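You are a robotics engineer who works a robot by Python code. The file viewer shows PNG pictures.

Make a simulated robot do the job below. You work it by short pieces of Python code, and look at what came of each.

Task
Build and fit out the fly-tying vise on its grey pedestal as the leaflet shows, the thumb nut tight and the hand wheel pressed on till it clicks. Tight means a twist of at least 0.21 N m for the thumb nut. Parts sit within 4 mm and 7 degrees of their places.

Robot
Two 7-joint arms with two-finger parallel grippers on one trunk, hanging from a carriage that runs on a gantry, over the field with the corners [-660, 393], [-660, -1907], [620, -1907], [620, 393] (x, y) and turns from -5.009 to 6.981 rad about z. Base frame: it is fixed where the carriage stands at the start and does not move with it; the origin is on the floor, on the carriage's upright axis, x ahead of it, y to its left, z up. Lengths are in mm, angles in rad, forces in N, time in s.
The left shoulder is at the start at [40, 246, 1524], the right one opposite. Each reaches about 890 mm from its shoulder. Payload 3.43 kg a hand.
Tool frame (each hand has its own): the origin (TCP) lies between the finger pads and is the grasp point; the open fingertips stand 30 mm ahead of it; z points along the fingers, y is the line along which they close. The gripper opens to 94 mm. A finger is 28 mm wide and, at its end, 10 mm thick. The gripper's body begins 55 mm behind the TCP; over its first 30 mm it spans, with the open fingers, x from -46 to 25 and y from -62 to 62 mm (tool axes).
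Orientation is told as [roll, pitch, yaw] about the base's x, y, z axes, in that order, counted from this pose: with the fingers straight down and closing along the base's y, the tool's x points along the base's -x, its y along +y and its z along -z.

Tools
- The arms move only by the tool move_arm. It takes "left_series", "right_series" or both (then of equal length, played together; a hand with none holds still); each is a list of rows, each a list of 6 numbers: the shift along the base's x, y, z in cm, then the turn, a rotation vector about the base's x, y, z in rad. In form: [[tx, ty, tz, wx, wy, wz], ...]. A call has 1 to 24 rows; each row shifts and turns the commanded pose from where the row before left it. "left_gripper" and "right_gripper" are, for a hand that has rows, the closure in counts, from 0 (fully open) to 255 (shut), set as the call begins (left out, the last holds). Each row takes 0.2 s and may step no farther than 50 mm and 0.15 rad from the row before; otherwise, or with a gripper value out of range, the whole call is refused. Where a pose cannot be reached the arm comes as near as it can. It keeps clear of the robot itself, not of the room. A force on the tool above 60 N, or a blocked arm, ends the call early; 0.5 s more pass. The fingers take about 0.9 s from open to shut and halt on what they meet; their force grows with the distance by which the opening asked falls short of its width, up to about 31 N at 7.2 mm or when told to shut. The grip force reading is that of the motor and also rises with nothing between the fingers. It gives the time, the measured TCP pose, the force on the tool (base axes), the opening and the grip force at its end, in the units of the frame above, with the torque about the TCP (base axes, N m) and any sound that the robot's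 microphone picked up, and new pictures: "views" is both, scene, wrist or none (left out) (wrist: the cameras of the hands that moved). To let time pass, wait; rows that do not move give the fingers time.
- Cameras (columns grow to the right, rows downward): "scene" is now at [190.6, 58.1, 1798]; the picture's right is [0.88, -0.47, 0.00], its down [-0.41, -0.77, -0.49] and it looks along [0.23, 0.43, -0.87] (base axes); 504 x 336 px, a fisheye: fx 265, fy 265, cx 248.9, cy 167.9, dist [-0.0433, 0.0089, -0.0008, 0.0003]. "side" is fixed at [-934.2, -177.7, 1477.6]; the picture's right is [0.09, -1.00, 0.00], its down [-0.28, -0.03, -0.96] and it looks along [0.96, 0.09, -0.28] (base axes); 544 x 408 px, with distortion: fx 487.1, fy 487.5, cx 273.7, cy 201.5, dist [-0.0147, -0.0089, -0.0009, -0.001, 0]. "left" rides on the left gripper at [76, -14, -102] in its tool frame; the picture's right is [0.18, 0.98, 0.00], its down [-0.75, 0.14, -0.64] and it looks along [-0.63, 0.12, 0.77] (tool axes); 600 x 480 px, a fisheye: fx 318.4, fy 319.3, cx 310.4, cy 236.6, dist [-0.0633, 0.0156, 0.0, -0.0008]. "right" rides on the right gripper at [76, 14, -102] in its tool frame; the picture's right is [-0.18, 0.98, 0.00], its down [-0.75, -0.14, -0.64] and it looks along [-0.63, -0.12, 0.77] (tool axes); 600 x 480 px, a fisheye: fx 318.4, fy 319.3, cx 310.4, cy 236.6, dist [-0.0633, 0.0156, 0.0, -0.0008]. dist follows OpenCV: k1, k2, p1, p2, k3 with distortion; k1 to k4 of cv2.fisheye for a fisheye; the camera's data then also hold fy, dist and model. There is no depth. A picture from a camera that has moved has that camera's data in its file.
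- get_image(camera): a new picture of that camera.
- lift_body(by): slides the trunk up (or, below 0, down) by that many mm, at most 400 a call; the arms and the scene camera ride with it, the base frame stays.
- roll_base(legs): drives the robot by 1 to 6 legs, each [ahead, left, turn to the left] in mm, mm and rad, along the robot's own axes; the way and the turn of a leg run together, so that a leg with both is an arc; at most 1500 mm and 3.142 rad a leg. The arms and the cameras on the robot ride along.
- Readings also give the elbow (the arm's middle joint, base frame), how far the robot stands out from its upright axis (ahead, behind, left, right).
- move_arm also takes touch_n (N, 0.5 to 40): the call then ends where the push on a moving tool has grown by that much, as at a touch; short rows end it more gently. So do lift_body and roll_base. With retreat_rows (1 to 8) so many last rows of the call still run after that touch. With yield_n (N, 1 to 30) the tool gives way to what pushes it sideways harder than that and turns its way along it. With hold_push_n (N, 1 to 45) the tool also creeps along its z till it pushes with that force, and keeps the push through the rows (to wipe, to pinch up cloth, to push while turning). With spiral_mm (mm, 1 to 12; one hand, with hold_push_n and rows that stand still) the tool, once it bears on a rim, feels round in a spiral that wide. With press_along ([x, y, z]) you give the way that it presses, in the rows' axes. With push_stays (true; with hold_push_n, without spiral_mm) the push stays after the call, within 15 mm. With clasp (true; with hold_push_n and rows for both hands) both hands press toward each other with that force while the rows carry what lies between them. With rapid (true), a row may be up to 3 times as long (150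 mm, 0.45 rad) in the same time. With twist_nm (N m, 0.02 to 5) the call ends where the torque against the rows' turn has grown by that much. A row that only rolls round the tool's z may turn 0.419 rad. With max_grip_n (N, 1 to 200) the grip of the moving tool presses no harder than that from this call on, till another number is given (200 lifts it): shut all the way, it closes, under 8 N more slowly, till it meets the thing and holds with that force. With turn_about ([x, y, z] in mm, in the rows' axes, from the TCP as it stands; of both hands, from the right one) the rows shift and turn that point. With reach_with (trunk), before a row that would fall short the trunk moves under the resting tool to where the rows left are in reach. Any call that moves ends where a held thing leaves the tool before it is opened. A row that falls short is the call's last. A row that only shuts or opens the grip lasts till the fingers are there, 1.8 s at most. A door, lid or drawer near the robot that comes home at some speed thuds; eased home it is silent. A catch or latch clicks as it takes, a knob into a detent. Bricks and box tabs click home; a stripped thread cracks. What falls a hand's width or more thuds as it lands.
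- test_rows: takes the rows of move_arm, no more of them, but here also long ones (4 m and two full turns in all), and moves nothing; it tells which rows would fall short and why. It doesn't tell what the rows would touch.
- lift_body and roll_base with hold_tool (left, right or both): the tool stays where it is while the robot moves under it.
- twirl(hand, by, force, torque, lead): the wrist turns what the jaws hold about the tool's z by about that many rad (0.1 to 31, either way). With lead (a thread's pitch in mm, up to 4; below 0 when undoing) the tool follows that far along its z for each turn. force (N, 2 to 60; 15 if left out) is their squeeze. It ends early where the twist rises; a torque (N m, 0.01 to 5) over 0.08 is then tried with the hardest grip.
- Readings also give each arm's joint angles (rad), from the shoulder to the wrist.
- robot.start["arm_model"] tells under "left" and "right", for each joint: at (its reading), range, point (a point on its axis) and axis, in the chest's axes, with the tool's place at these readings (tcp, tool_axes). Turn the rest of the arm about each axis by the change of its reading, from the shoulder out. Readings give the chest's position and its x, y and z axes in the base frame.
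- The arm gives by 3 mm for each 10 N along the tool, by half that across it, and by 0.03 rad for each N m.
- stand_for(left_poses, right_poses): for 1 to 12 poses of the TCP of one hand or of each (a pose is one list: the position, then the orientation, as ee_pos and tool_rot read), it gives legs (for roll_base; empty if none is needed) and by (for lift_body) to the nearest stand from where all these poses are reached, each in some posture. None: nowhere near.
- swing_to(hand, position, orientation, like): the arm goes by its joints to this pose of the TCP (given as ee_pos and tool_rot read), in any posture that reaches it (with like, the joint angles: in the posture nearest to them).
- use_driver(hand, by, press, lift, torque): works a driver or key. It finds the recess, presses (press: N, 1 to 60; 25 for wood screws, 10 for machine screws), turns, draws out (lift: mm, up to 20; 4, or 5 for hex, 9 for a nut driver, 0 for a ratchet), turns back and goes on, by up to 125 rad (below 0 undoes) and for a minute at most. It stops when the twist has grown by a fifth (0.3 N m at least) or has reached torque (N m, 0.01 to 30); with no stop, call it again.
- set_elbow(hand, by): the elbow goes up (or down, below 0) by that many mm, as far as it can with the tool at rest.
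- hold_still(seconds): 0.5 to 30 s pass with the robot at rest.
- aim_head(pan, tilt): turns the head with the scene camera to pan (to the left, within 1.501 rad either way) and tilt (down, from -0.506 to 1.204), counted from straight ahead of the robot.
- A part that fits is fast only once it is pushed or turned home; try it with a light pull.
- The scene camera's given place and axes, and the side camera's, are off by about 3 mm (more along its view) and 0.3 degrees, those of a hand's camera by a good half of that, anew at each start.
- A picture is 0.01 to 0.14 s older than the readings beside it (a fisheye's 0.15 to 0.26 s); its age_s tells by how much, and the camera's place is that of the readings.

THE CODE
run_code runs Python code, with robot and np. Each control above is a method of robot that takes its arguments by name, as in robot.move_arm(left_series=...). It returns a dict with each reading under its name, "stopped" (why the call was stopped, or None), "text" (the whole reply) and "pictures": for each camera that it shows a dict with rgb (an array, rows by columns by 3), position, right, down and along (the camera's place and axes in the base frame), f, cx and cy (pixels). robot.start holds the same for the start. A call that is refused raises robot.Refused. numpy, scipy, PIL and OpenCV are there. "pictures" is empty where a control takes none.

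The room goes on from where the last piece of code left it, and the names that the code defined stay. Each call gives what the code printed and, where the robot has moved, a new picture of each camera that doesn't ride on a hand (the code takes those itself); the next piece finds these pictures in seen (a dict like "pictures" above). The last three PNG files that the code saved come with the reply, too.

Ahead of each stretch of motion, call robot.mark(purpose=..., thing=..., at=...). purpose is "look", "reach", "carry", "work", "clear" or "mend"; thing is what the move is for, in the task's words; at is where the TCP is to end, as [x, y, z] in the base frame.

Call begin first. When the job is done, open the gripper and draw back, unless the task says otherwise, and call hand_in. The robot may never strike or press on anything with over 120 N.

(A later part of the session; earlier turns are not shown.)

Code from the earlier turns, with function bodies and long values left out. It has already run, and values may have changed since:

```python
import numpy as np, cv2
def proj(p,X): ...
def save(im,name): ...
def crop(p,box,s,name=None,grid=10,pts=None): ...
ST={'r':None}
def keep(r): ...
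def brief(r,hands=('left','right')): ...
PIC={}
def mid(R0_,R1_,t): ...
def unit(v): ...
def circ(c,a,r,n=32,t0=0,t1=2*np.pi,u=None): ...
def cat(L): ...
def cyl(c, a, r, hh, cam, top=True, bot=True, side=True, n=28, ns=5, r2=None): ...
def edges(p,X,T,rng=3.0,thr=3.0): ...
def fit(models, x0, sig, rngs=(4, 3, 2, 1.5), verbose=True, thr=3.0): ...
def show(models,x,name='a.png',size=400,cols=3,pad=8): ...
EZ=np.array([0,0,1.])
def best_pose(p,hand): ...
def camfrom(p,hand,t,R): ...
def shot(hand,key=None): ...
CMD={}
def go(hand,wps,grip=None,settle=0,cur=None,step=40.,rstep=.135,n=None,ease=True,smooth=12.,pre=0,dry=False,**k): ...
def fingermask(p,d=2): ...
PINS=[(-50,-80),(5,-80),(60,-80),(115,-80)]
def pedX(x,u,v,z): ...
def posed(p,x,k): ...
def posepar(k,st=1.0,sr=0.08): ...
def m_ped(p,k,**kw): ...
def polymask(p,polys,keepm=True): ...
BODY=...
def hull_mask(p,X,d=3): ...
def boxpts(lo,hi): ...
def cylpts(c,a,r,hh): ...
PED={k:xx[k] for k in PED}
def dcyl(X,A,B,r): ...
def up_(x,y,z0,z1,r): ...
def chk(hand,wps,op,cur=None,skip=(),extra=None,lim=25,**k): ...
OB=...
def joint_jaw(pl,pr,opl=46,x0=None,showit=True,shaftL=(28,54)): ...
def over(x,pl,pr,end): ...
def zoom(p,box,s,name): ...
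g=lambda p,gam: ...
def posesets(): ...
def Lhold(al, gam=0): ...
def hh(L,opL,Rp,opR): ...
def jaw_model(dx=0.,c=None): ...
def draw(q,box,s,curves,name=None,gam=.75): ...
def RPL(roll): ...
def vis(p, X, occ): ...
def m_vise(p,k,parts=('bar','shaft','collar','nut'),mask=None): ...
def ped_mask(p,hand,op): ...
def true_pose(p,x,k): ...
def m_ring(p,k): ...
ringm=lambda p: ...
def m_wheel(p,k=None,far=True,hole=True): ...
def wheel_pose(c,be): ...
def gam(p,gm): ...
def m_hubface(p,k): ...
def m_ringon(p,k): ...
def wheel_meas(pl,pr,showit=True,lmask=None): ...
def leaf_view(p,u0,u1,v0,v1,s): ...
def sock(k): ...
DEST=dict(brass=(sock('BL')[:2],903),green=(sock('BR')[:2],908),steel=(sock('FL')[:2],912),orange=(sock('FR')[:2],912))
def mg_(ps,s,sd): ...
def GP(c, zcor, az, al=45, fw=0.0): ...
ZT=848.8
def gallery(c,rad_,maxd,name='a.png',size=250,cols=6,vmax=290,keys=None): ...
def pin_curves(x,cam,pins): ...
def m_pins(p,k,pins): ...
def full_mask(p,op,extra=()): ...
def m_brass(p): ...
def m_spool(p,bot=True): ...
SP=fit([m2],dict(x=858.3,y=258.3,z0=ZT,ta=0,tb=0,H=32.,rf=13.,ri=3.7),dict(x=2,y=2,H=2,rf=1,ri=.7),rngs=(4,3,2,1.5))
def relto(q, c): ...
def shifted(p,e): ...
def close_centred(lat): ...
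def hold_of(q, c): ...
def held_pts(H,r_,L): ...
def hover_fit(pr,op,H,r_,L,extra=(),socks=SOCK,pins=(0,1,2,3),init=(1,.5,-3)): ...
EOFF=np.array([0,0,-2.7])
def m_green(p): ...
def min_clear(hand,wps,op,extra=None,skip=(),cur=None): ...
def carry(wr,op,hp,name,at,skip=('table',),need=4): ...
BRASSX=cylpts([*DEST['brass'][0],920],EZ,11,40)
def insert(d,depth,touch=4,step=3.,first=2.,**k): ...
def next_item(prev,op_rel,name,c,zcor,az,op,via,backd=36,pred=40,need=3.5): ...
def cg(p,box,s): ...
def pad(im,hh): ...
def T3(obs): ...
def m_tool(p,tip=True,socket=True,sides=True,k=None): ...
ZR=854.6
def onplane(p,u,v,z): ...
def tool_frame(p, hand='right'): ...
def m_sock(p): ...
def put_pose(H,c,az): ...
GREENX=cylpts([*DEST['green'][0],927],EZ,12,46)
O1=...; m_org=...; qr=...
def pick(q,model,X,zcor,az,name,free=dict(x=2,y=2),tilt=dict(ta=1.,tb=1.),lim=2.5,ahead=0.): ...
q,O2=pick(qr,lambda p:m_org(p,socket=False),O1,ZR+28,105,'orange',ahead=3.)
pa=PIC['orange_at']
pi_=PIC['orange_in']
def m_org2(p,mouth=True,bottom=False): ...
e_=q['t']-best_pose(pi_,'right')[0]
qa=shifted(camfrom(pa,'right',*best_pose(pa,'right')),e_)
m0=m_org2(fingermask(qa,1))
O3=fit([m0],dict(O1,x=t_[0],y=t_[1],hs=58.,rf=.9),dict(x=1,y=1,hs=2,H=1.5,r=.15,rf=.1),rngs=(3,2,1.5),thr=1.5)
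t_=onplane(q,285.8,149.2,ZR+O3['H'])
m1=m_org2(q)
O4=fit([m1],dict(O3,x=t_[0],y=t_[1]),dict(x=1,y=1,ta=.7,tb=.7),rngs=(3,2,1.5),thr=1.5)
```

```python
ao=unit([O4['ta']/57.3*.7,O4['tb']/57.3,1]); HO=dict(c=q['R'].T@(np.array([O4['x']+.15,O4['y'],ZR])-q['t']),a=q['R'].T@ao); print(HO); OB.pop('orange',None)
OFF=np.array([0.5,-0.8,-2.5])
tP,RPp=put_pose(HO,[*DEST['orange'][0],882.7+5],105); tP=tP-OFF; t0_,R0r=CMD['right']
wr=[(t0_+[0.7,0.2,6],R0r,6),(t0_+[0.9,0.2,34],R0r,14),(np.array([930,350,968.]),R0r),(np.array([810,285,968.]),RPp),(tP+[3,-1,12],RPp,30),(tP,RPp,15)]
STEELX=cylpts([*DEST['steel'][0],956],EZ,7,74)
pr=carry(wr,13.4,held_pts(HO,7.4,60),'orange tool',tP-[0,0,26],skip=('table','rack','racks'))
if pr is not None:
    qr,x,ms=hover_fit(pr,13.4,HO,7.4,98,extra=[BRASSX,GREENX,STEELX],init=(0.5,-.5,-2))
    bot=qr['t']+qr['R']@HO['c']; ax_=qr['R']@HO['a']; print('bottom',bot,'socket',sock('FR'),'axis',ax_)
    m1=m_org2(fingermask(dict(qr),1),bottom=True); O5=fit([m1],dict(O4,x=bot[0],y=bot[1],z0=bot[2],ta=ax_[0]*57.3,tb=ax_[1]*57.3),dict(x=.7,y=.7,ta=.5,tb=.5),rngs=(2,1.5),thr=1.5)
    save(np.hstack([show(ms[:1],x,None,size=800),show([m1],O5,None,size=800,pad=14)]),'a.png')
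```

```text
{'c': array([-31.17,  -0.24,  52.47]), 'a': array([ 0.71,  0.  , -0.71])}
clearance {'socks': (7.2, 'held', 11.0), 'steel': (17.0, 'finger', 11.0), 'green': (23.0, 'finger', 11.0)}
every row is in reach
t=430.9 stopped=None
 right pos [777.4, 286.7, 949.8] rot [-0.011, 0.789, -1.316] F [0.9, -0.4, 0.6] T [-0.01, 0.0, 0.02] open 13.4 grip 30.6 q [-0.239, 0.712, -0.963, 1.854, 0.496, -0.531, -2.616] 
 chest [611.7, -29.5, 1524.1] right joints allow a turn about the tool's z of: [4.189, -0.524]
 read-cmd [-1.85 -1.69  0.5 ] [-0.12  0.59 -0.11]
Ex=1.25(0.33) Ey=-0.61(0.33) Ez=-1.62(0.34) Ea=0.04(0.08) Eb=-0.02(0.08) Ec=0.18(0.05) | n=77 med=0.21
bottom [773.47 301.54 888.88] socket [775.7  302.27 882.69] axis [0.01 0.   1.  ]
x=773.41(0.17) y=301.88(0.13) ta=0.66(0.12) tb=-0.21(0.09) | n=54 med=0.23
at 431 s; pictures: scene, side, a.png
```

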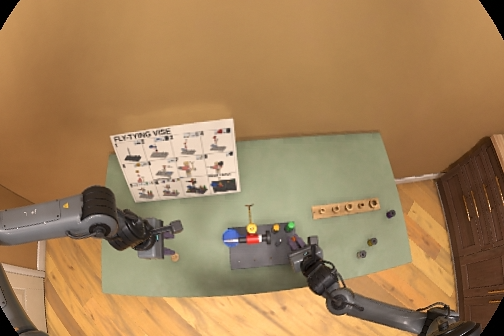

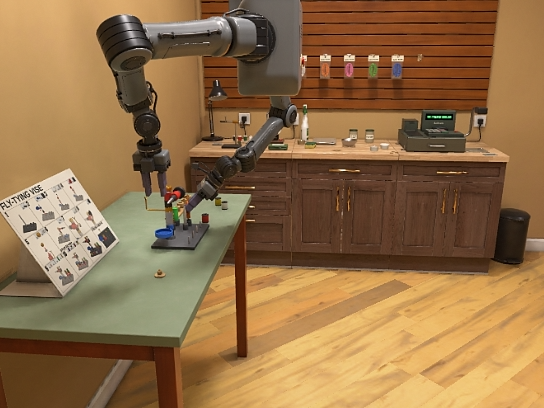

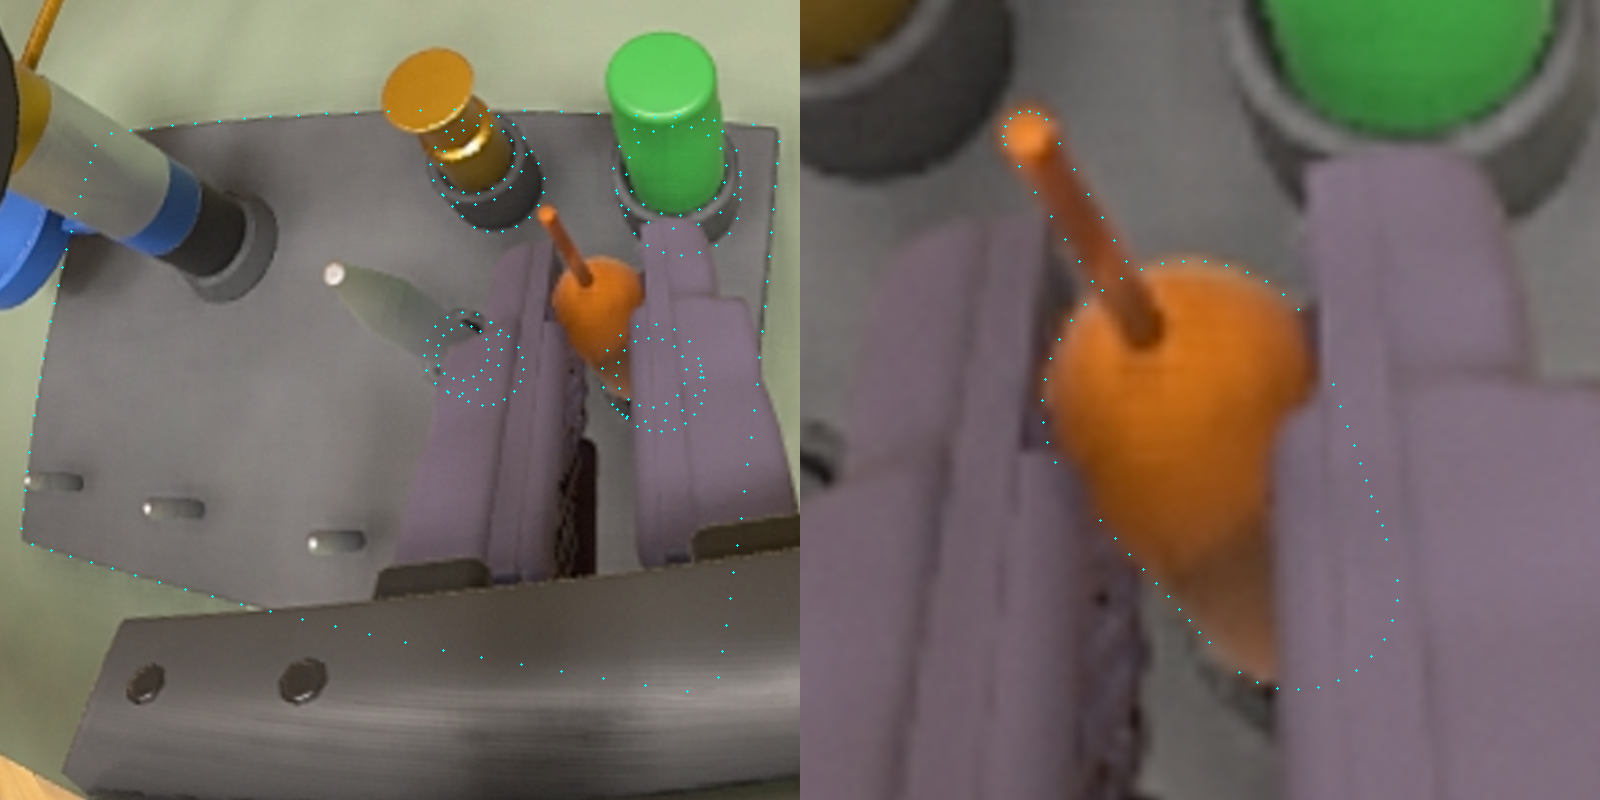

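```python
def approach_insert(H,op,r_,L,target,floor,extra,bot,gap=2.0,pins=(0,1,2,3),touch=4,init=None):
    d=target-bot; c0=CMD['right']
    go('right',[(c0[0]+[d[0],d[1],d[2]+gap],c0[1],2.5)],settle=2,ease=False)
    p=shot('right'); q,x,ms=hover_fit(p,op,H,r_,L,extra=extra,pins=pins,init=init or (0.5,-.5,-2))
    b2=q['t']+q['R']@H['c']; d=target-b2; print('now off by',-d)
    return insert(d*(1 if np.hypot(*d[:2])>0.3 else 0),b2[2]-floor,first=0.7,touch=touch,step=2.5)
HO['c']=HO['c']+qr['R'].T@np.array([-.05,.2,0]); bot=qr['t']+qr['R']@HO['c']
r=approach_insert(HO,13.4,7.4,98,sock('FR'),861.5,[BRASSX,GREENX,STEELX],bot,gap=2.5)
pr=shot('right','orange_down'); zoom(g(pr,.7),(240,110,400,290),5,'a.png')
```

```text
t=431.9 stopped=None
 right pos [780.5, 288.3, 946.1] rot [-0.011, 0.789, -1.316] F [0.3, 0.7, -0.5] T [0.02, 0.0, -0.02] open 13.4 grip 31.0 q [-0.236, 0.712, -0.962, 1.841, 0.487, -0.522, -2.606] 
 chest [611.7, -29.5, 1524.1] right joints allow a turn about the tool's z of: [4.189, -0.524]
 read-cmd [-1.03 -0.63  0.49] [-0.12  0.59 -0.11]
Ex=0.73(0.33) Ey=-0.33(0.34) Ez=-1.00(0.35) Ea=0.05(0.08) Eb=-0.00(0.08) Ec=0.16(0.05) | n=77 med=0.20
now off by [0.3  0.82 3.01]
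t=435.1 stopped=stopped in row 13 (right hand): the force on the tool changed by as much as was asked; the commanded pose now lies on the row's line, as far along as the tool got
 right pos [779.4, 289.4, 918.8] rot [-0.011, 0.789, -1.316] F [-0.4, -0.5, 0.2] T [0.02, 0.0, 0.02] open 13.4 grip 30.9 q [-0.22, 0.67, -0.972, 1.742, 0.476, -0.464, -2.588] 
 chest [611.7, -29.5, 1524.1] right joints allow a turn about the tool's z of: [4.014, -1.222] stopped in row 13 (right hand): the force on the tool changed by as much as was asked; the commanded pose now lies on the row's line, as far along as the tool got
went down 27.300000000000068 of 24.205012185006353
at 435 s; pictures: scene, side, a.png
```

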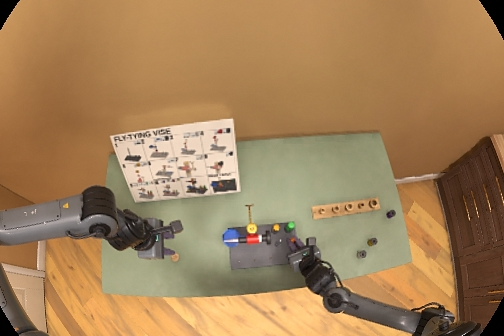

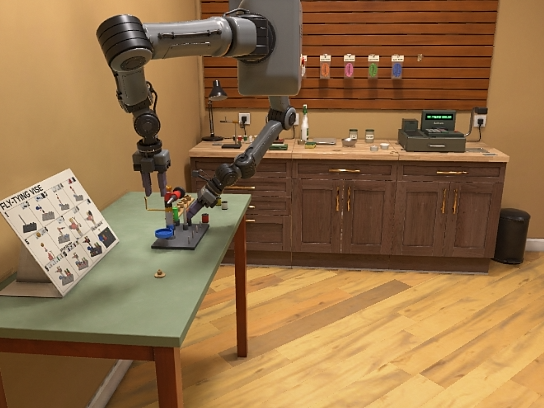

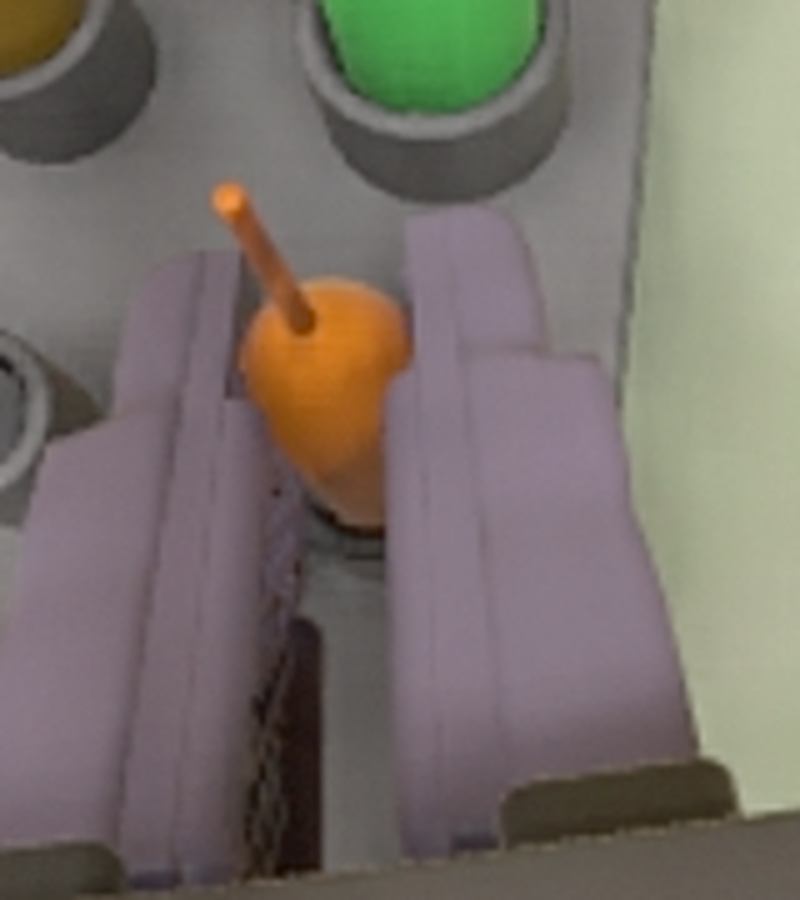

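```python
OB['orange']=lambda X:np.minimum(dcyl(X,[*DEST['orange'][0],861],[*DEST['orange'][0],931],7.5),dcyl(X,[*DEST['orange'][0],861],[*DEST['orange'][0],961],1.5))
ORANGEX=cylpts([*DEST['orange'][0],961],EZ,8,79); TOOLX=[BRASSX,GREENX,STEELX,ORANGEX]
OFF=np.array([0.,-0.3,-2.2])
pb,pr=next_item('orange tool',28,'yellow spool',(1091.9,251.6),ZT+8,100,44,[((870,240,960),.3),((1060,225,950),.9)],pred=42)
def spool_meas(pr,c,op,useped=True):
    q=shifted(pr,EOFF); m=m_spool(fingermask(dict(q),1)); X=dict(SP,x=c[0],y=c[1])
    # coarse search on the top flange first, so that the edge fit starts close
    best=None
    for dx in np.arange(-5,5.1,1):
        for dy in np.arange(-5,5.1,1):
            p_,P,T=m(dict(X,x=c[0]+dx,y=c[1]+dy)); e,nr,w=edges(p_,P,T,rng=1.2); s_=(w*(np.linalg.norm(e-proj(p_,P),axis=1)<.9)).sum()
            if best is None or s_>best[0]: best=(s_,c[0]+dx,c[1]+dy)
    X=fit([m],dict(X,x=best[1],y=best[2]),dict(x=1,y=1,H=.7,rf=.15,ri=.2),rngs=(2,1.5,1.2),thr=2); return q,m,X
if pr is not None:
    q,m,Y1=spool_meas(pr,(1091.9,253.6),44); show([m],Y1,'a.png',size=600); print(relto(q,(Y1['x'],Y1['y'])))
```

```text
clearance {'socks': (5.4, 'finger', 0.0), 'steel': (10.3, 'finger', 0.0), 'orange': (6.2, 'finger', 0.0)}
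clearance {'steel': (16.9, 'finger', 0.0), 'orange': (11.3, 'finger', 0.7), 'yellow': (8.7, 'finger', 10.3), 'white': (8.3, 'finger', 11.0)}
every row is in reach
t=437.1 stopped=None
 right pos [785.5, 263.4, 944.1] rot [-0.011, 0.787, -1.316] F [-1.1, 0.0, -0.4] T [0.0, 0.0, -0.01] open 28.2 grip 0.1 q [-0.283, 0.738, -0.981, 1.859, 0.538, -0.487, -2.62] 
 chest [611.6, -29.4, 1524.1] right joints allow a turn about the tool's z of: [4.538, -0.524]
 read-cmd [-0.72 -1.38 -0.06] [-0.11 -0.03  0.  ]
t=439.6 stopped=None
 right pos [1100.2, 211.0, 921.3] rot [0.001, 0.788, -1.389] F [0.0, 0.2, 0.7] T [0.01, -0.02, 0.0] open 44.4 grip 0.0 q [-0.489, 1.204, -0.864, 1.52, 0.541, 0.054, -2.018] 
 chest [611.7, -29.5, 1524.1] right joints allow a turn about the tool's z of: [6.283, -1.047]
 read-cmd [ 1.18 -0.51  1.49] [ 0.15 -0.01  0.38]
x=1093.01(0.07) y=253.13(0.12) H=30.78(0.39) rf=13.95(0.07) ri=4.26(0.08) | n=56 med=0.22
(0.36, 31.27, 887.3)
at 440 s; pictures: scene, side, r.png, b.png, a.png
```

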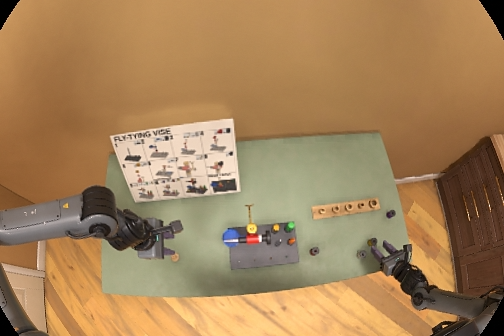

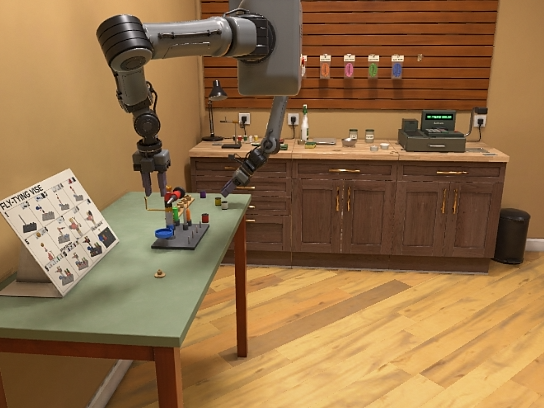

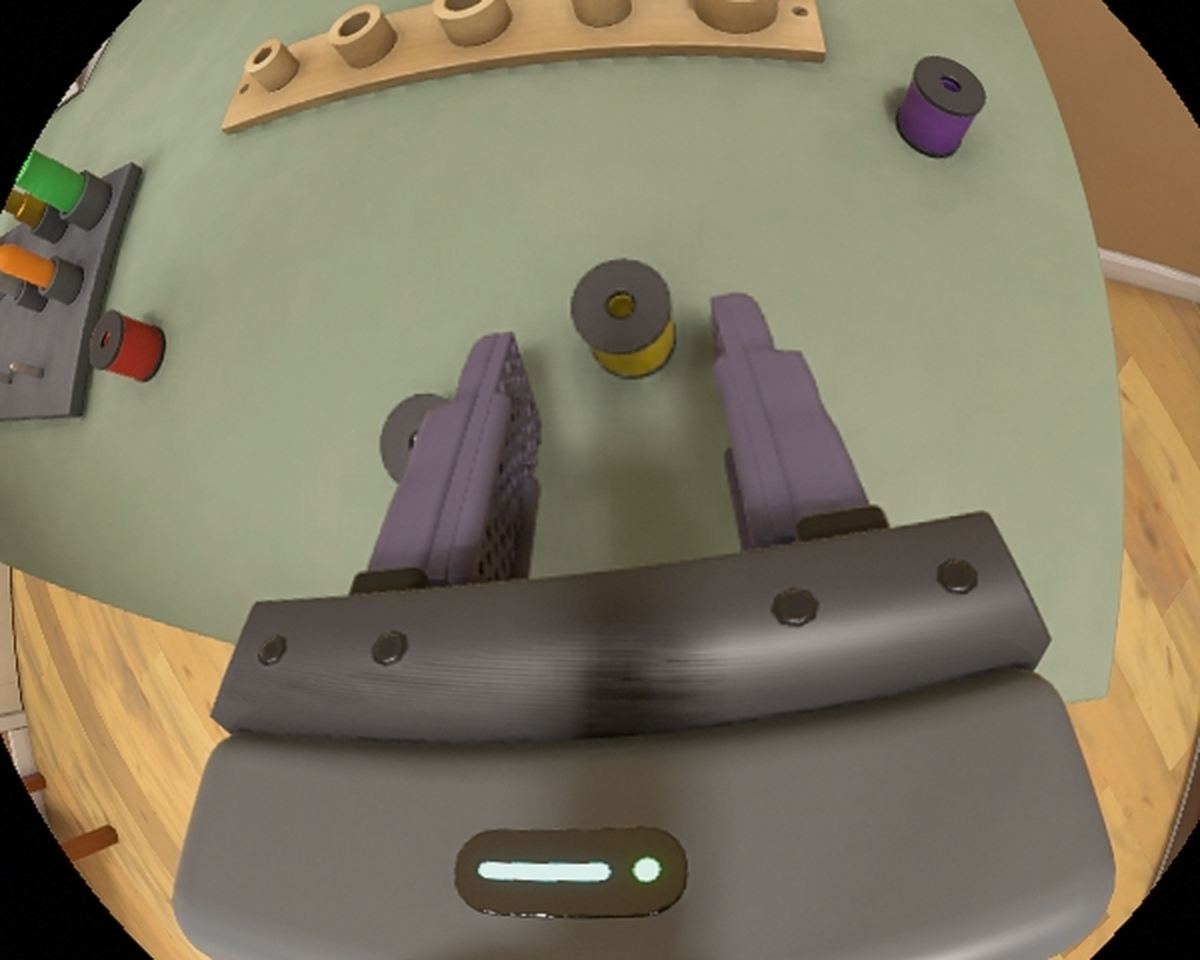

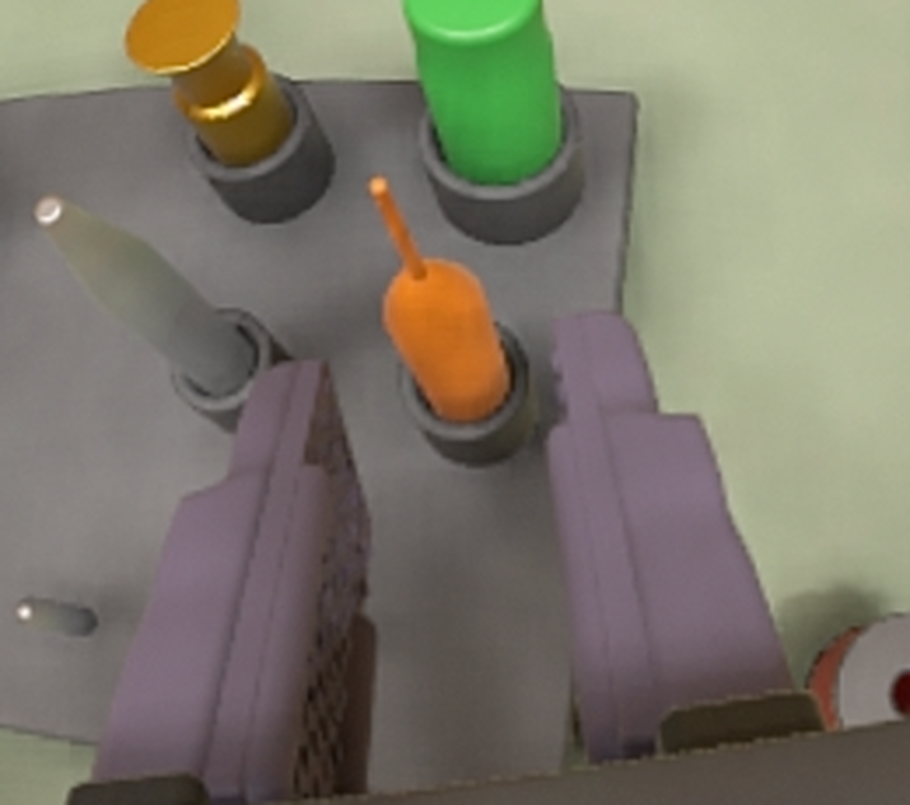

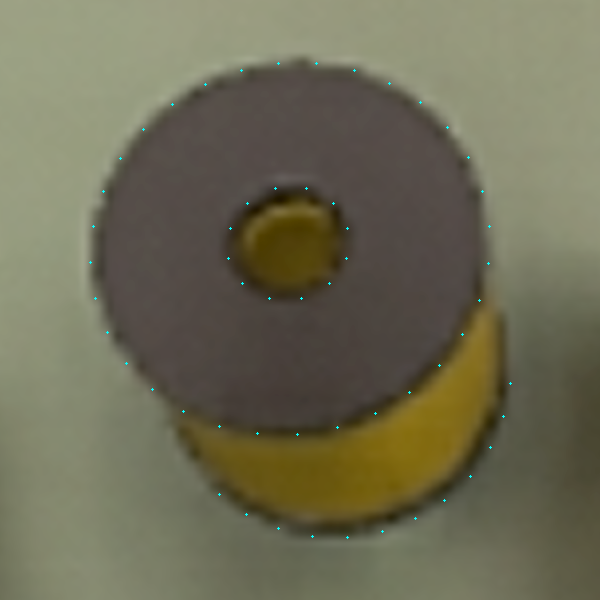

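```python
print('white top from this view',onplane(q,211.5,220.5,ZT+31),'purple',onplane(q,474,43.5,ZT+31))
for k,kk in (('brass_pre',(552,302)),): 
    p_=PIC[k]; q_=shifted(camfrom(p_,'right',*best_pose(p_,'right')),np.array([1.26,.6,-2.97])); print('white from brass_pre',onplane(q_,552.5,302,ZT+31))
def coarse(m,X,R_=4):
    best=None
    for dx in np.arange(-R_,R_+.1,.7):
        for dy in np.arange(-R_,R_+.1,.7):
            p_,P,T=m(dict(X,x=X['x']+dx,y=X['y']+dy)); e,nr,w=edges(p_,P,T,rng=1.2); s_=(w*(np.linalg.norm(e-proj(p_,P),axis=1)<.9)).sum()
            if best is None or s_>best[0]: best=(s_,X['x']+dx,X['y']+dy)
    return dict(X,x=best[1],y=best[2])
def tipmask(p,op):
    q=polymask(p,[BODY['right']],False)
    for s in (-1,1):
        q=hull_mask(q,p['t']+boxpts([-14,s*op/2,12],[14,s*(op/2+10),30.5])@p['R'].T,1)
        q=hull_mask(q,p['t']+boxpts([-15,s*(op/2-1.2),-45],[15,s*(op/2+15),13])@p['R'].T,1)
    return q
def pick_spool(q,X,az,name,op=44,ahead=2.,zc=8.):
    tg,Rg=GP((X['x'],X['y']),ZT+zc,az,fw=-ahead); d=tg-q['t']
    go('right',[(CMD['right'][0]+d,Rg,16)],settle=2)
    p=shot('right',name+'_at'); q=tipmask(shifted(p,EOFF),op); m=m_spool(q); X1=fit([m],coarse(m,X),dict(x=1,y=1),rngs=(2,1.5),thr=2); lat,fw,z_=relto(q,(X1['x'],X1['y'])); print('before closing',lat,fw,z_)
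    i1=show([m],X1,None,size=450)
    if abs(lat)>3 or abs(fw-ahead)>3.5:
        save(i1,'a.png'); return None,None
    close_centred(lat if abs(lat)>0.5 else 0.)
    p=shot('right',name+'_in'); q=tipmask(shifted(p,EOFF),ST['r']['right_opening']); m=m_spool(q); X2=fit([m],coarse(m,X1),dict(x=1,y=1,ta=1.5,tb=1.5),rngs=(2,1.5),thr=2); print('held',relto(q,(X2['x'],X2['y'])))
    save(np.hstack([i1,show([m],X2,None,size=450),cv2.resize(p['rgb'][100:300,210:410],(450,450),interpolation=cv2.INTER_CUBIC)]),'a.png')
    return q,X2
wp=onplane(q,211.5,220.5,ZT+31); tg,Rg=GP((Y1['x'],Y1['y']),ZT+8,100,fw=-2); OB['white']=up_(wp[0],wp[1],ZT,ZT+31.5,14)
chk('right',[(tg,Rg)],44,cur=(q['t'],q['R']),skip=('table',))
```

```text
white top from this view [1038.91  214.02  879.8 ] purple [1202.23  343.91  879.8 ]
white from brass_pre [1036.64  214.46  879.8 ]
clearance {'yellow': (8.0, 'finger', 2.0), 'white': (9.3, 'finger', 2.0)}
at 440 s; pictures: none, as the robot has not moved
```

```python
SP.update(H=31.,rf=13.9,ri=4.2)
q,Y2=pick_spool(q,dict(SP,x=Y1['x'],y=Y1['y']),100,'yellow')
```

```text
t=440.8 stopped=None
 right pos [1094.9, 239.1, 890.7] rot [0.001, 0.788, -1.389] F [0.4, 0.3, 0.0] T [-0.02, -0.04, 0.01] open 44.4 grip 0.0 q [-0.372, 1.096, -0.867, 1.396, 0.438, 0.084, -2.054] 
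 chest [611.7, -29.5, 1524.1] right joints allow a turn about the tool's z of: [6.283, -1.047]
 read-cmd [ 0.93 -1.35  1.37] [ 0.15 -0.01  0.38]
x=1092.64(0.05) y=253.09(0.04) | n=56 med=0.14
before closing 0.65 2.5 856.9
t=442.6 stopped=None
 right pos [1095.7, 239.3, 889.8] rot [0.001, 0.786, -1.389] F [0.3, -0.8, 0.5] T [0.01, -0.02, -0.02] open 26.2 grip 30.2 q [-0.372, 1.096, -0.866, 1.393, 0.438, 0.087, -2.053] 
 chest [611.7, -29.5, 1524.1] right joints allow a turn about the tool's z of: [6.283, -1.047]
x=1093.76(0.44) y=252.87(0.32) ta=-0.07(0.84) tb=0.12(0.61) | n=34 med=0.18
held (0.17, 2.46, 855.7)
at 443 s; pictures: scene, side, a.png
```

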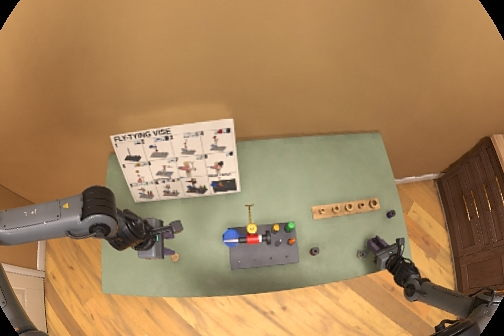

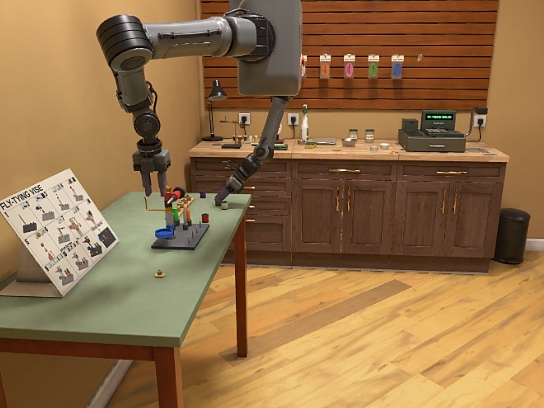

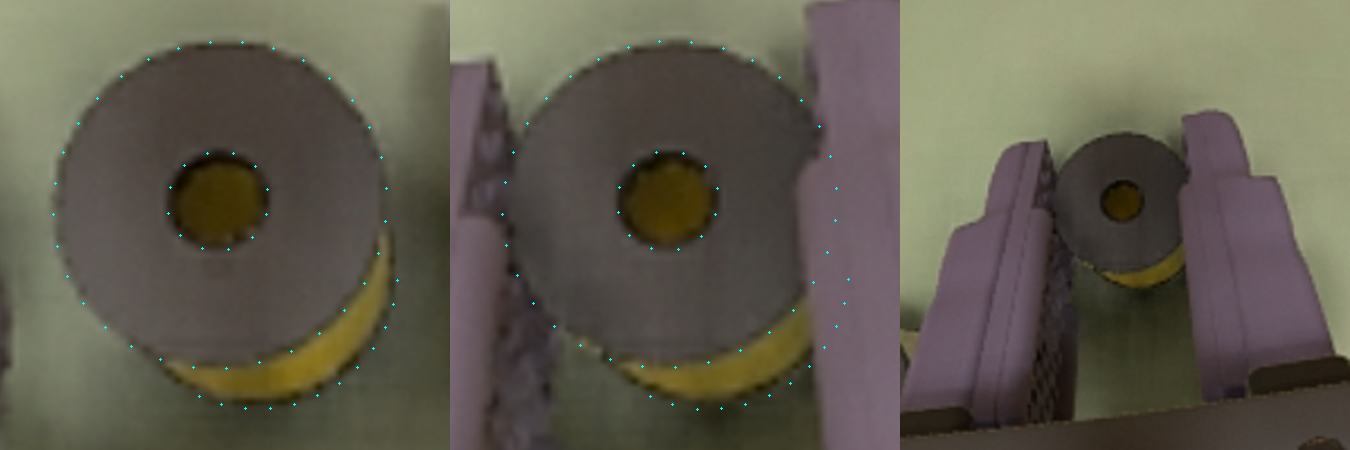

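```python
x0={**PED}; sg={}; ms=[]; vis_={'brass_pre':(0,1,2,3),'steel_hov':(0,1),'orange_hov':(0,1,2),'jaws_free':(0,1,3),'orange_pre':(1,2,3),'green_hov':(0,)}
ops={'brass_pre':38,'steel_hov':10.5,'orange_hov':13.4,'jaws_free':31,'orange_pre':32,'green_hov':22.7}
for i,(k,pins) in enumerate(vis_.items()):
    p_=PIC[k]; p_=camfrom(p_,'right',*best_pose(p_,'right')); p_.pop('mask',None); K='K%d'%i
    ex=[] if k in('brass_pre','jaws_free') else TOOLX
    pm=full_mask(p_,ops[k],ex); a,b=posepar(K,1.5,.1); a[K+'z']=-1.5 if k!='jaws_free' else .9; x0.update(a); sg.update(b)
    ms+=[m_ped(pm,K,boss=False,stem=None),m_pins(pm,K,pins)]
for i in range(4):
    for c_ in 'uv': x0['p%d%s'%(i,c_)]=0.; sg['p%d%s'%(i,c_)]=.6
sg['rq']=.2
xp=fit(ms,x0,sg,rngs=(3,2,1.5),verbose=False); print({k:round(float(v),2) for k,v in xp.items() if k[0]=='p' or k=='rq'})
q_=posed(camfrom(PIC['brass_pre'],'right',*best_pose(PIC['brass_pre'],'right')),xp,'K0')
draw(q_,(115,10,255,75),9,[(np.array([pedX(PED,u,v,z) for z in (861.5,880,882,884,886,888)]),(0,255,255)) for u,v in PINS],'b.png');
```

```text
{'rq': 2.97, 'p0u': -0.0, 'p0v': 0.26, 'p1u': 0.04, 'p1v': 0.26, 'p2u': 0.24, 'p2v': 0.01, 'p3u': 0.05, 'p3v': -0.11}
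at 443 s; pictures: b.png
```

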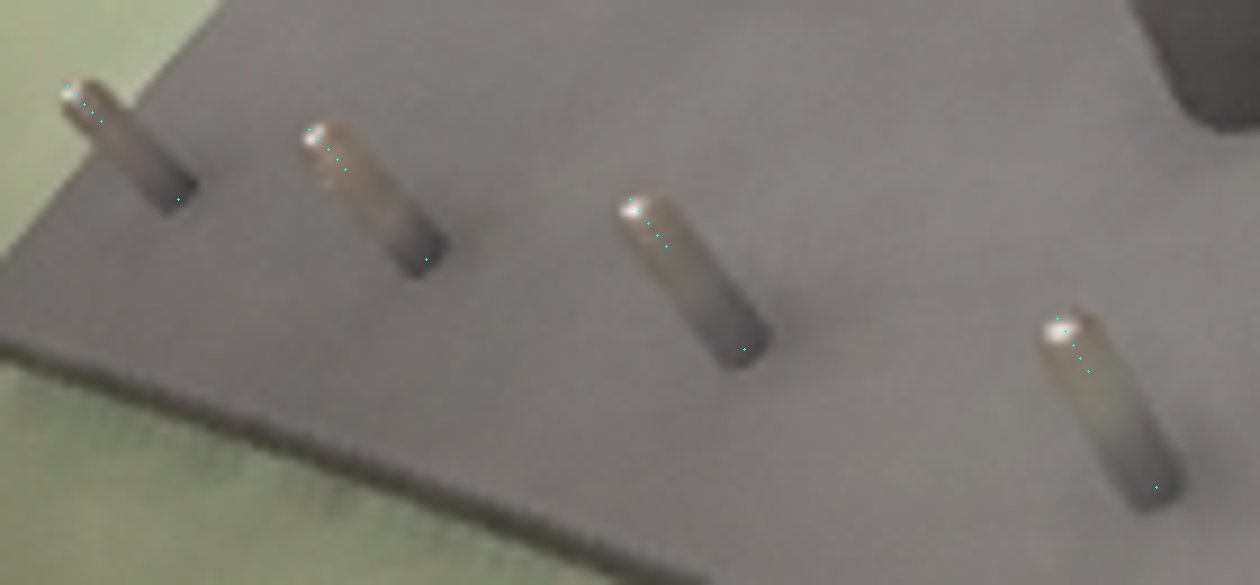

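```python
PINXY=[pedX(PED,u+.08,v+.1,886.5) for u,v in PINS]
def spool_hover(pr,H,op,i,extra,pins):
    qr,x,ms=hover_fit(pr,op,H,14,31,extra=extra,pins=pins,init=(0.5,-.5,-1.8))
    bot=qr['t']+qr['R']@H['c']; ax_=qr['R']@H['a']; print('bottom',bot,'pin',PINXY[i],'axis',ax_)
    m1=m_spool(tipmask(qr,op)); S5=fit([m1],dict(SP,x=bot[0],y=bot[1],z0=bot[2],ta=ax_[0]*57.3,tb=ax_[1]*57.3),dict(x=.7,y=.7,ta=.7,tb=.7),rngs=(2,1.5),thr=2)
    save(np.hstack([show(ms[:1],x,None,size=800),show([m1],S5,None,size=800,pad=14)]),'a.png'); return qr,bot,x
HY=hold_of(q,(Y2['x'],Y2['y'],ZT)); print(HY); OB.pop('yellow',None); OFF=np.array([0.,-0.8,-2.2])
tP,RPp=put_pose(HY,PINXY[0]+[0,0,5],112); tP=tP-OFF; t0_,R0r=CMD['right']
wr=[(t0_+[0,0,46],R0r,25),(np.array([1040,232,952.]),R0r),(np.array([780,225,952.]),mid(R0r,RPp,.8)),(tP+[20,-5,16],RPp),(tP,RPp,15)]
pr=carry(wr,26.2,held_pts(HY,14,31),'yellow spool',tP-[0,0,30])
if pr is not None: qr,bot,x=spool_hover(pr,HY,26.2,0,TOOLX,(1,2,3))
```

```text
{'c': array([-17.17,   0.16,  36.61]), 'a': array([ 0.71,  0.  , -0.71])}
clearance {'white': (17.7, 'finger', 0.0), 'pins': (13.1, 'held', 16.3)}
every row is in reach
t=446.7 stopped=None
 right pos [596.5, 238.0, 933.1] rot [0.004, 0.792, -1.183] F [0.2, 0.4, 0.1] T [0.02, 0.0, -0.02] open 26.2 grip 30.7 q [-0.045, 0.354, -1.384, 1.623, 0.805, -0.607, -2.817] 
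 chest [611.6, -29.5, 1524.5] right joints allow a turn about the tool's z of: [3.316, -1.222]
 read-cmd [ 1.01 -2.18  1.41] [ 0.24 -0.02  0.  ]
Ex=1.20(0.34) Ey=0.10(0.33) Ez=-1.17(0.23) Ea=-0.01(0.08) Eb=-0.03(0.08) Ec=-0.01(0.06) | n=107 med=0.25
bottom [593.42 250.78 893.33] pin [590.47 252.3  886.5 ] axis [-0. -0.  1.]
x=593.28(0.22) y=251.06(0.20) ta=0.11(0.43) tb=-0.47(0.39) | n=34 med=0.18
at 447 s; pictures: scene, side, a.png
```

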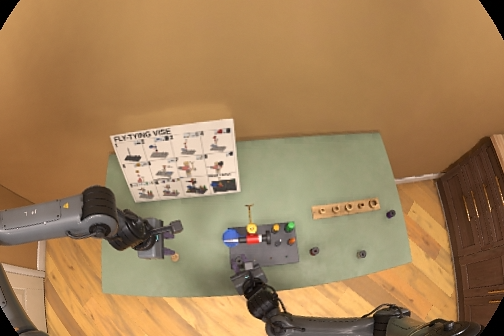

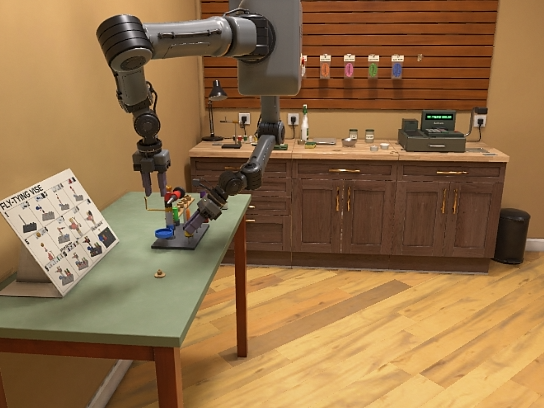

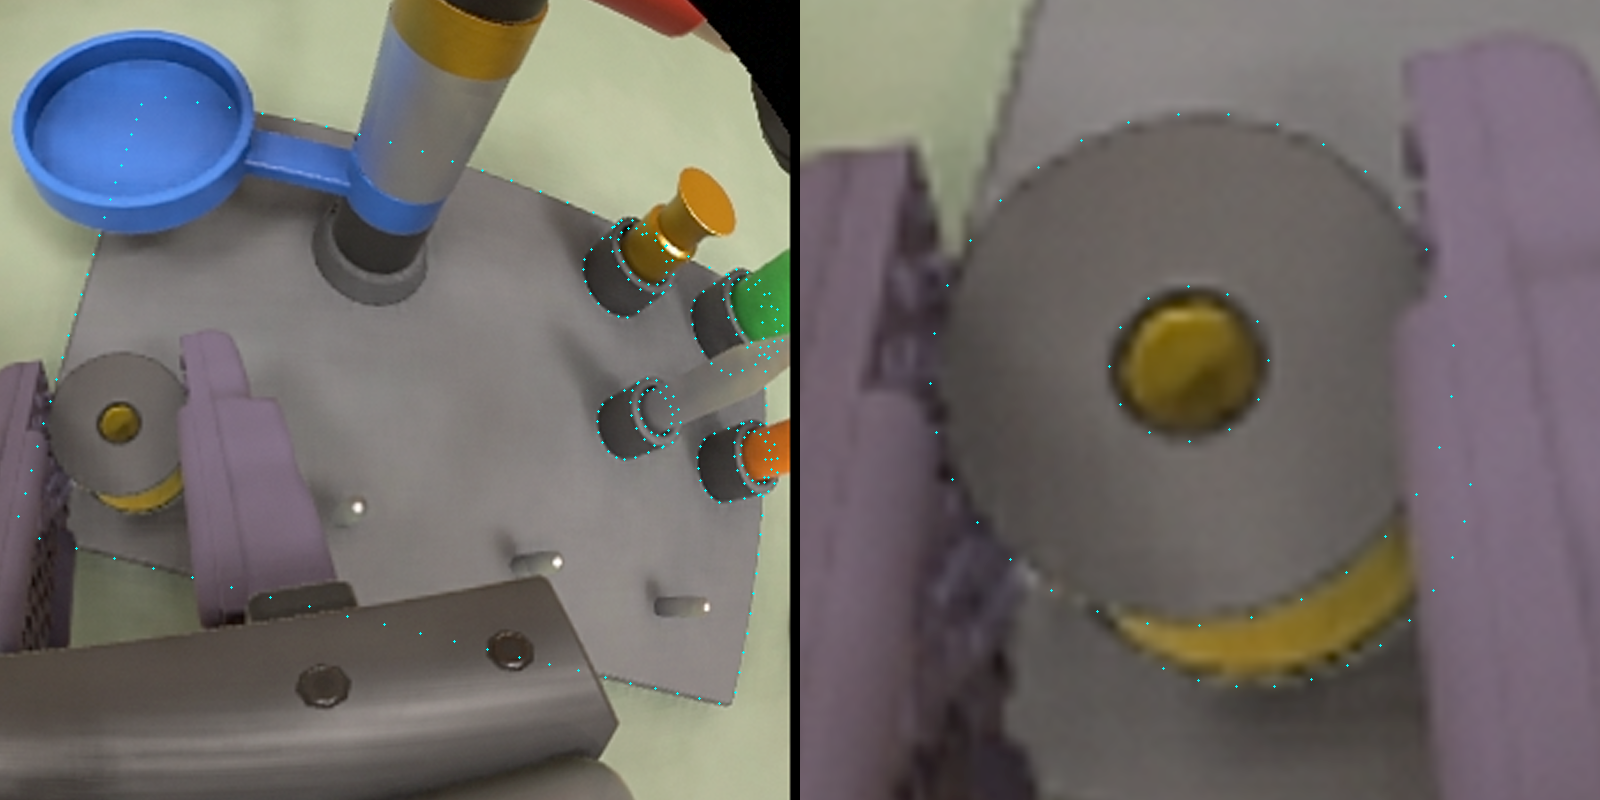

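```python
r=approach_insert(HY,26.2,14,31,PINXY[0],861.5,TOOLX,bot,gap=2.0,pins=(1,2,3),init=(1,0,-1.5))
pr=shot('right','yellow_down'); zoom(g(pr,.7),(220,110,400,290),5,'a.png')
```

```text
t=447.7 stopped=None
 right pos [594.1, 240.5, 927.5] rot [0.007, 0.788, -1.182] F [2.8, -1.0, 2.2] T [-0.02, -0.1, -0.01] open 26.2 grip 31.2 q [-0.044, 0.337, -1.382, 1.597, 0.801, -0.602, -2.812] 
 chest [612.0, -29.6, 1524.5] right joints allow a turn about the tool's z of: [3.142, -1.396]
 read-cmd [ 1.57 -1.21  0.64] [ 0.08 -0.22 -0.06]
Ex=0.96(0.34) Ey=-1.22(0.34) Ez=-0.69(0.23) Ea=-0.01(0.08) Eb=-0.02(0.08) Ec=-0.06(0.06) | n=96 med=0.21
now off by [-0.39  0.04  2.27]
t=449.3 stopped=stopped in row 5 (right hand): the force on the tool changed by as much as was asked; the commanded pose now lies on the row's line, as far along as the tool got
 right pos [594.6, 239.5, 921.3] rot [0.013, 0.786, -1.177] F [1.8, -0.3, -0.8] T [-0.01, -0.09, -0.05] open 26.2 grip 30.9 q [-0.042, 0.33, -1.381, 1.571, 0.792, -0.593, -2.798] 
 chest [612.0, -29.5, 1524.4] right joints allow a turn about the tool's z of: [3.142, -1.396] stopped in row 5 (right hand): the force on the tool changed by as much as was asked; the commanded pose now lies on the row's line, as far along as the tool got
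went down 6.2000000000000455 of 27.265871753097713
at 449 s; pictures: scene, side, a.png
```

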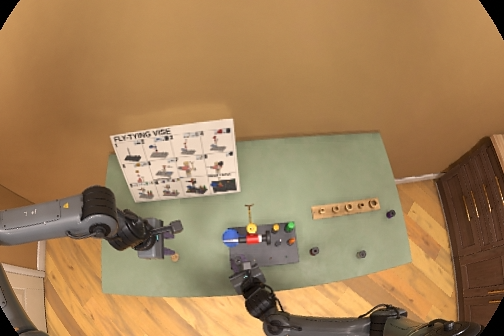

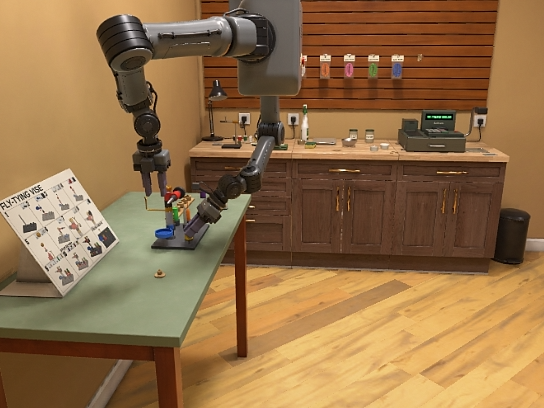

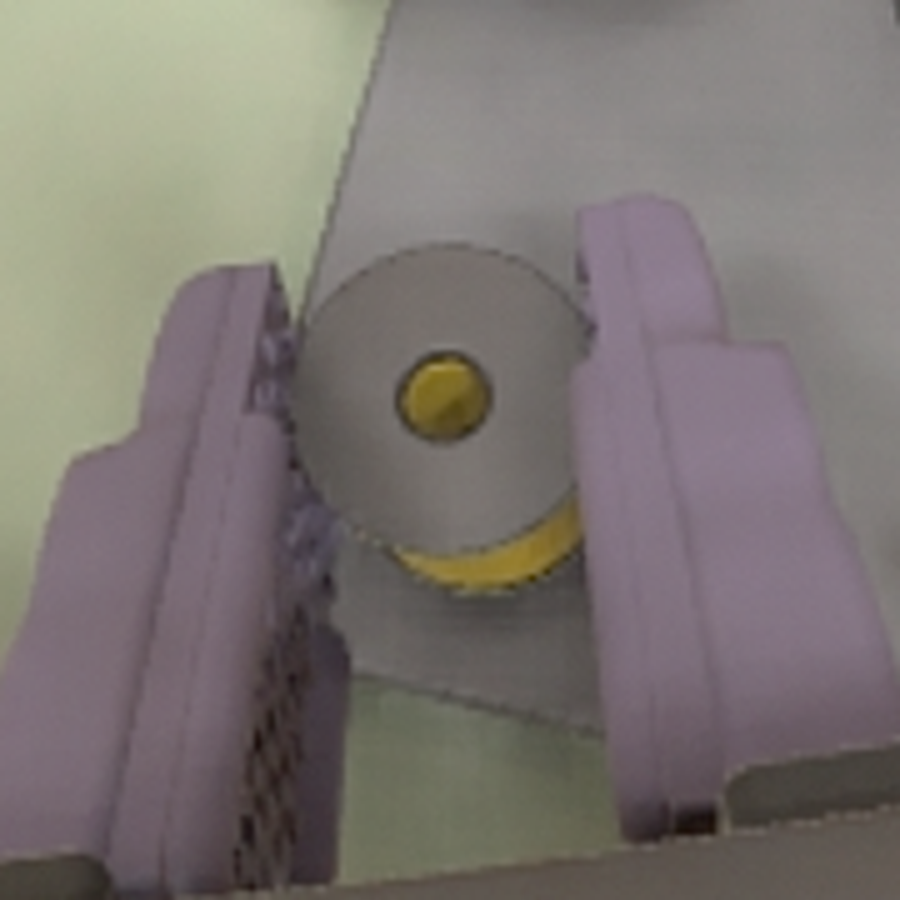

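```python
r=keep(robot.hold_still(seconds=0.5)); brief(r,('right',))
pr=shot('right'); qr,bot,x=spool_hover(pr,HY,26.2,0,TOOLX,(1,2,3))
```

```text
t=449.8 stopped=None
 right pos [594.5, 239.6, 921.6] rot [0.014, 0.781, -1.174] F [3.9, -1.8, -0.5] T [-0.07, -0.13, -0.03] open 26.2 grip 30.8 q [-0.042, 0.328, -1.381, 1.571, 0.792, -0.599, -2.801] 
 chest [612.1, -29.7, 1524.4]
Ex=0.61(0.32) Ey=-0.73(0.32) Ez=-1.31(0.22) Ea=0.03(0.08) Eb=0.00(0.08) Ec=-0.12(0.05) | n=98 med=0.21
bottom [590.39 251.9  881.73] pin [590.47 252.3  886.5 ] axis [-0.01  0.    1.  ]
x=590.37(0.29) y=252.25(0.17) ta=-0.69(0.55) tb=-0.22(0.34) | n=35 med=0.20
at 450 s; pictures: scene, side, a.png
```

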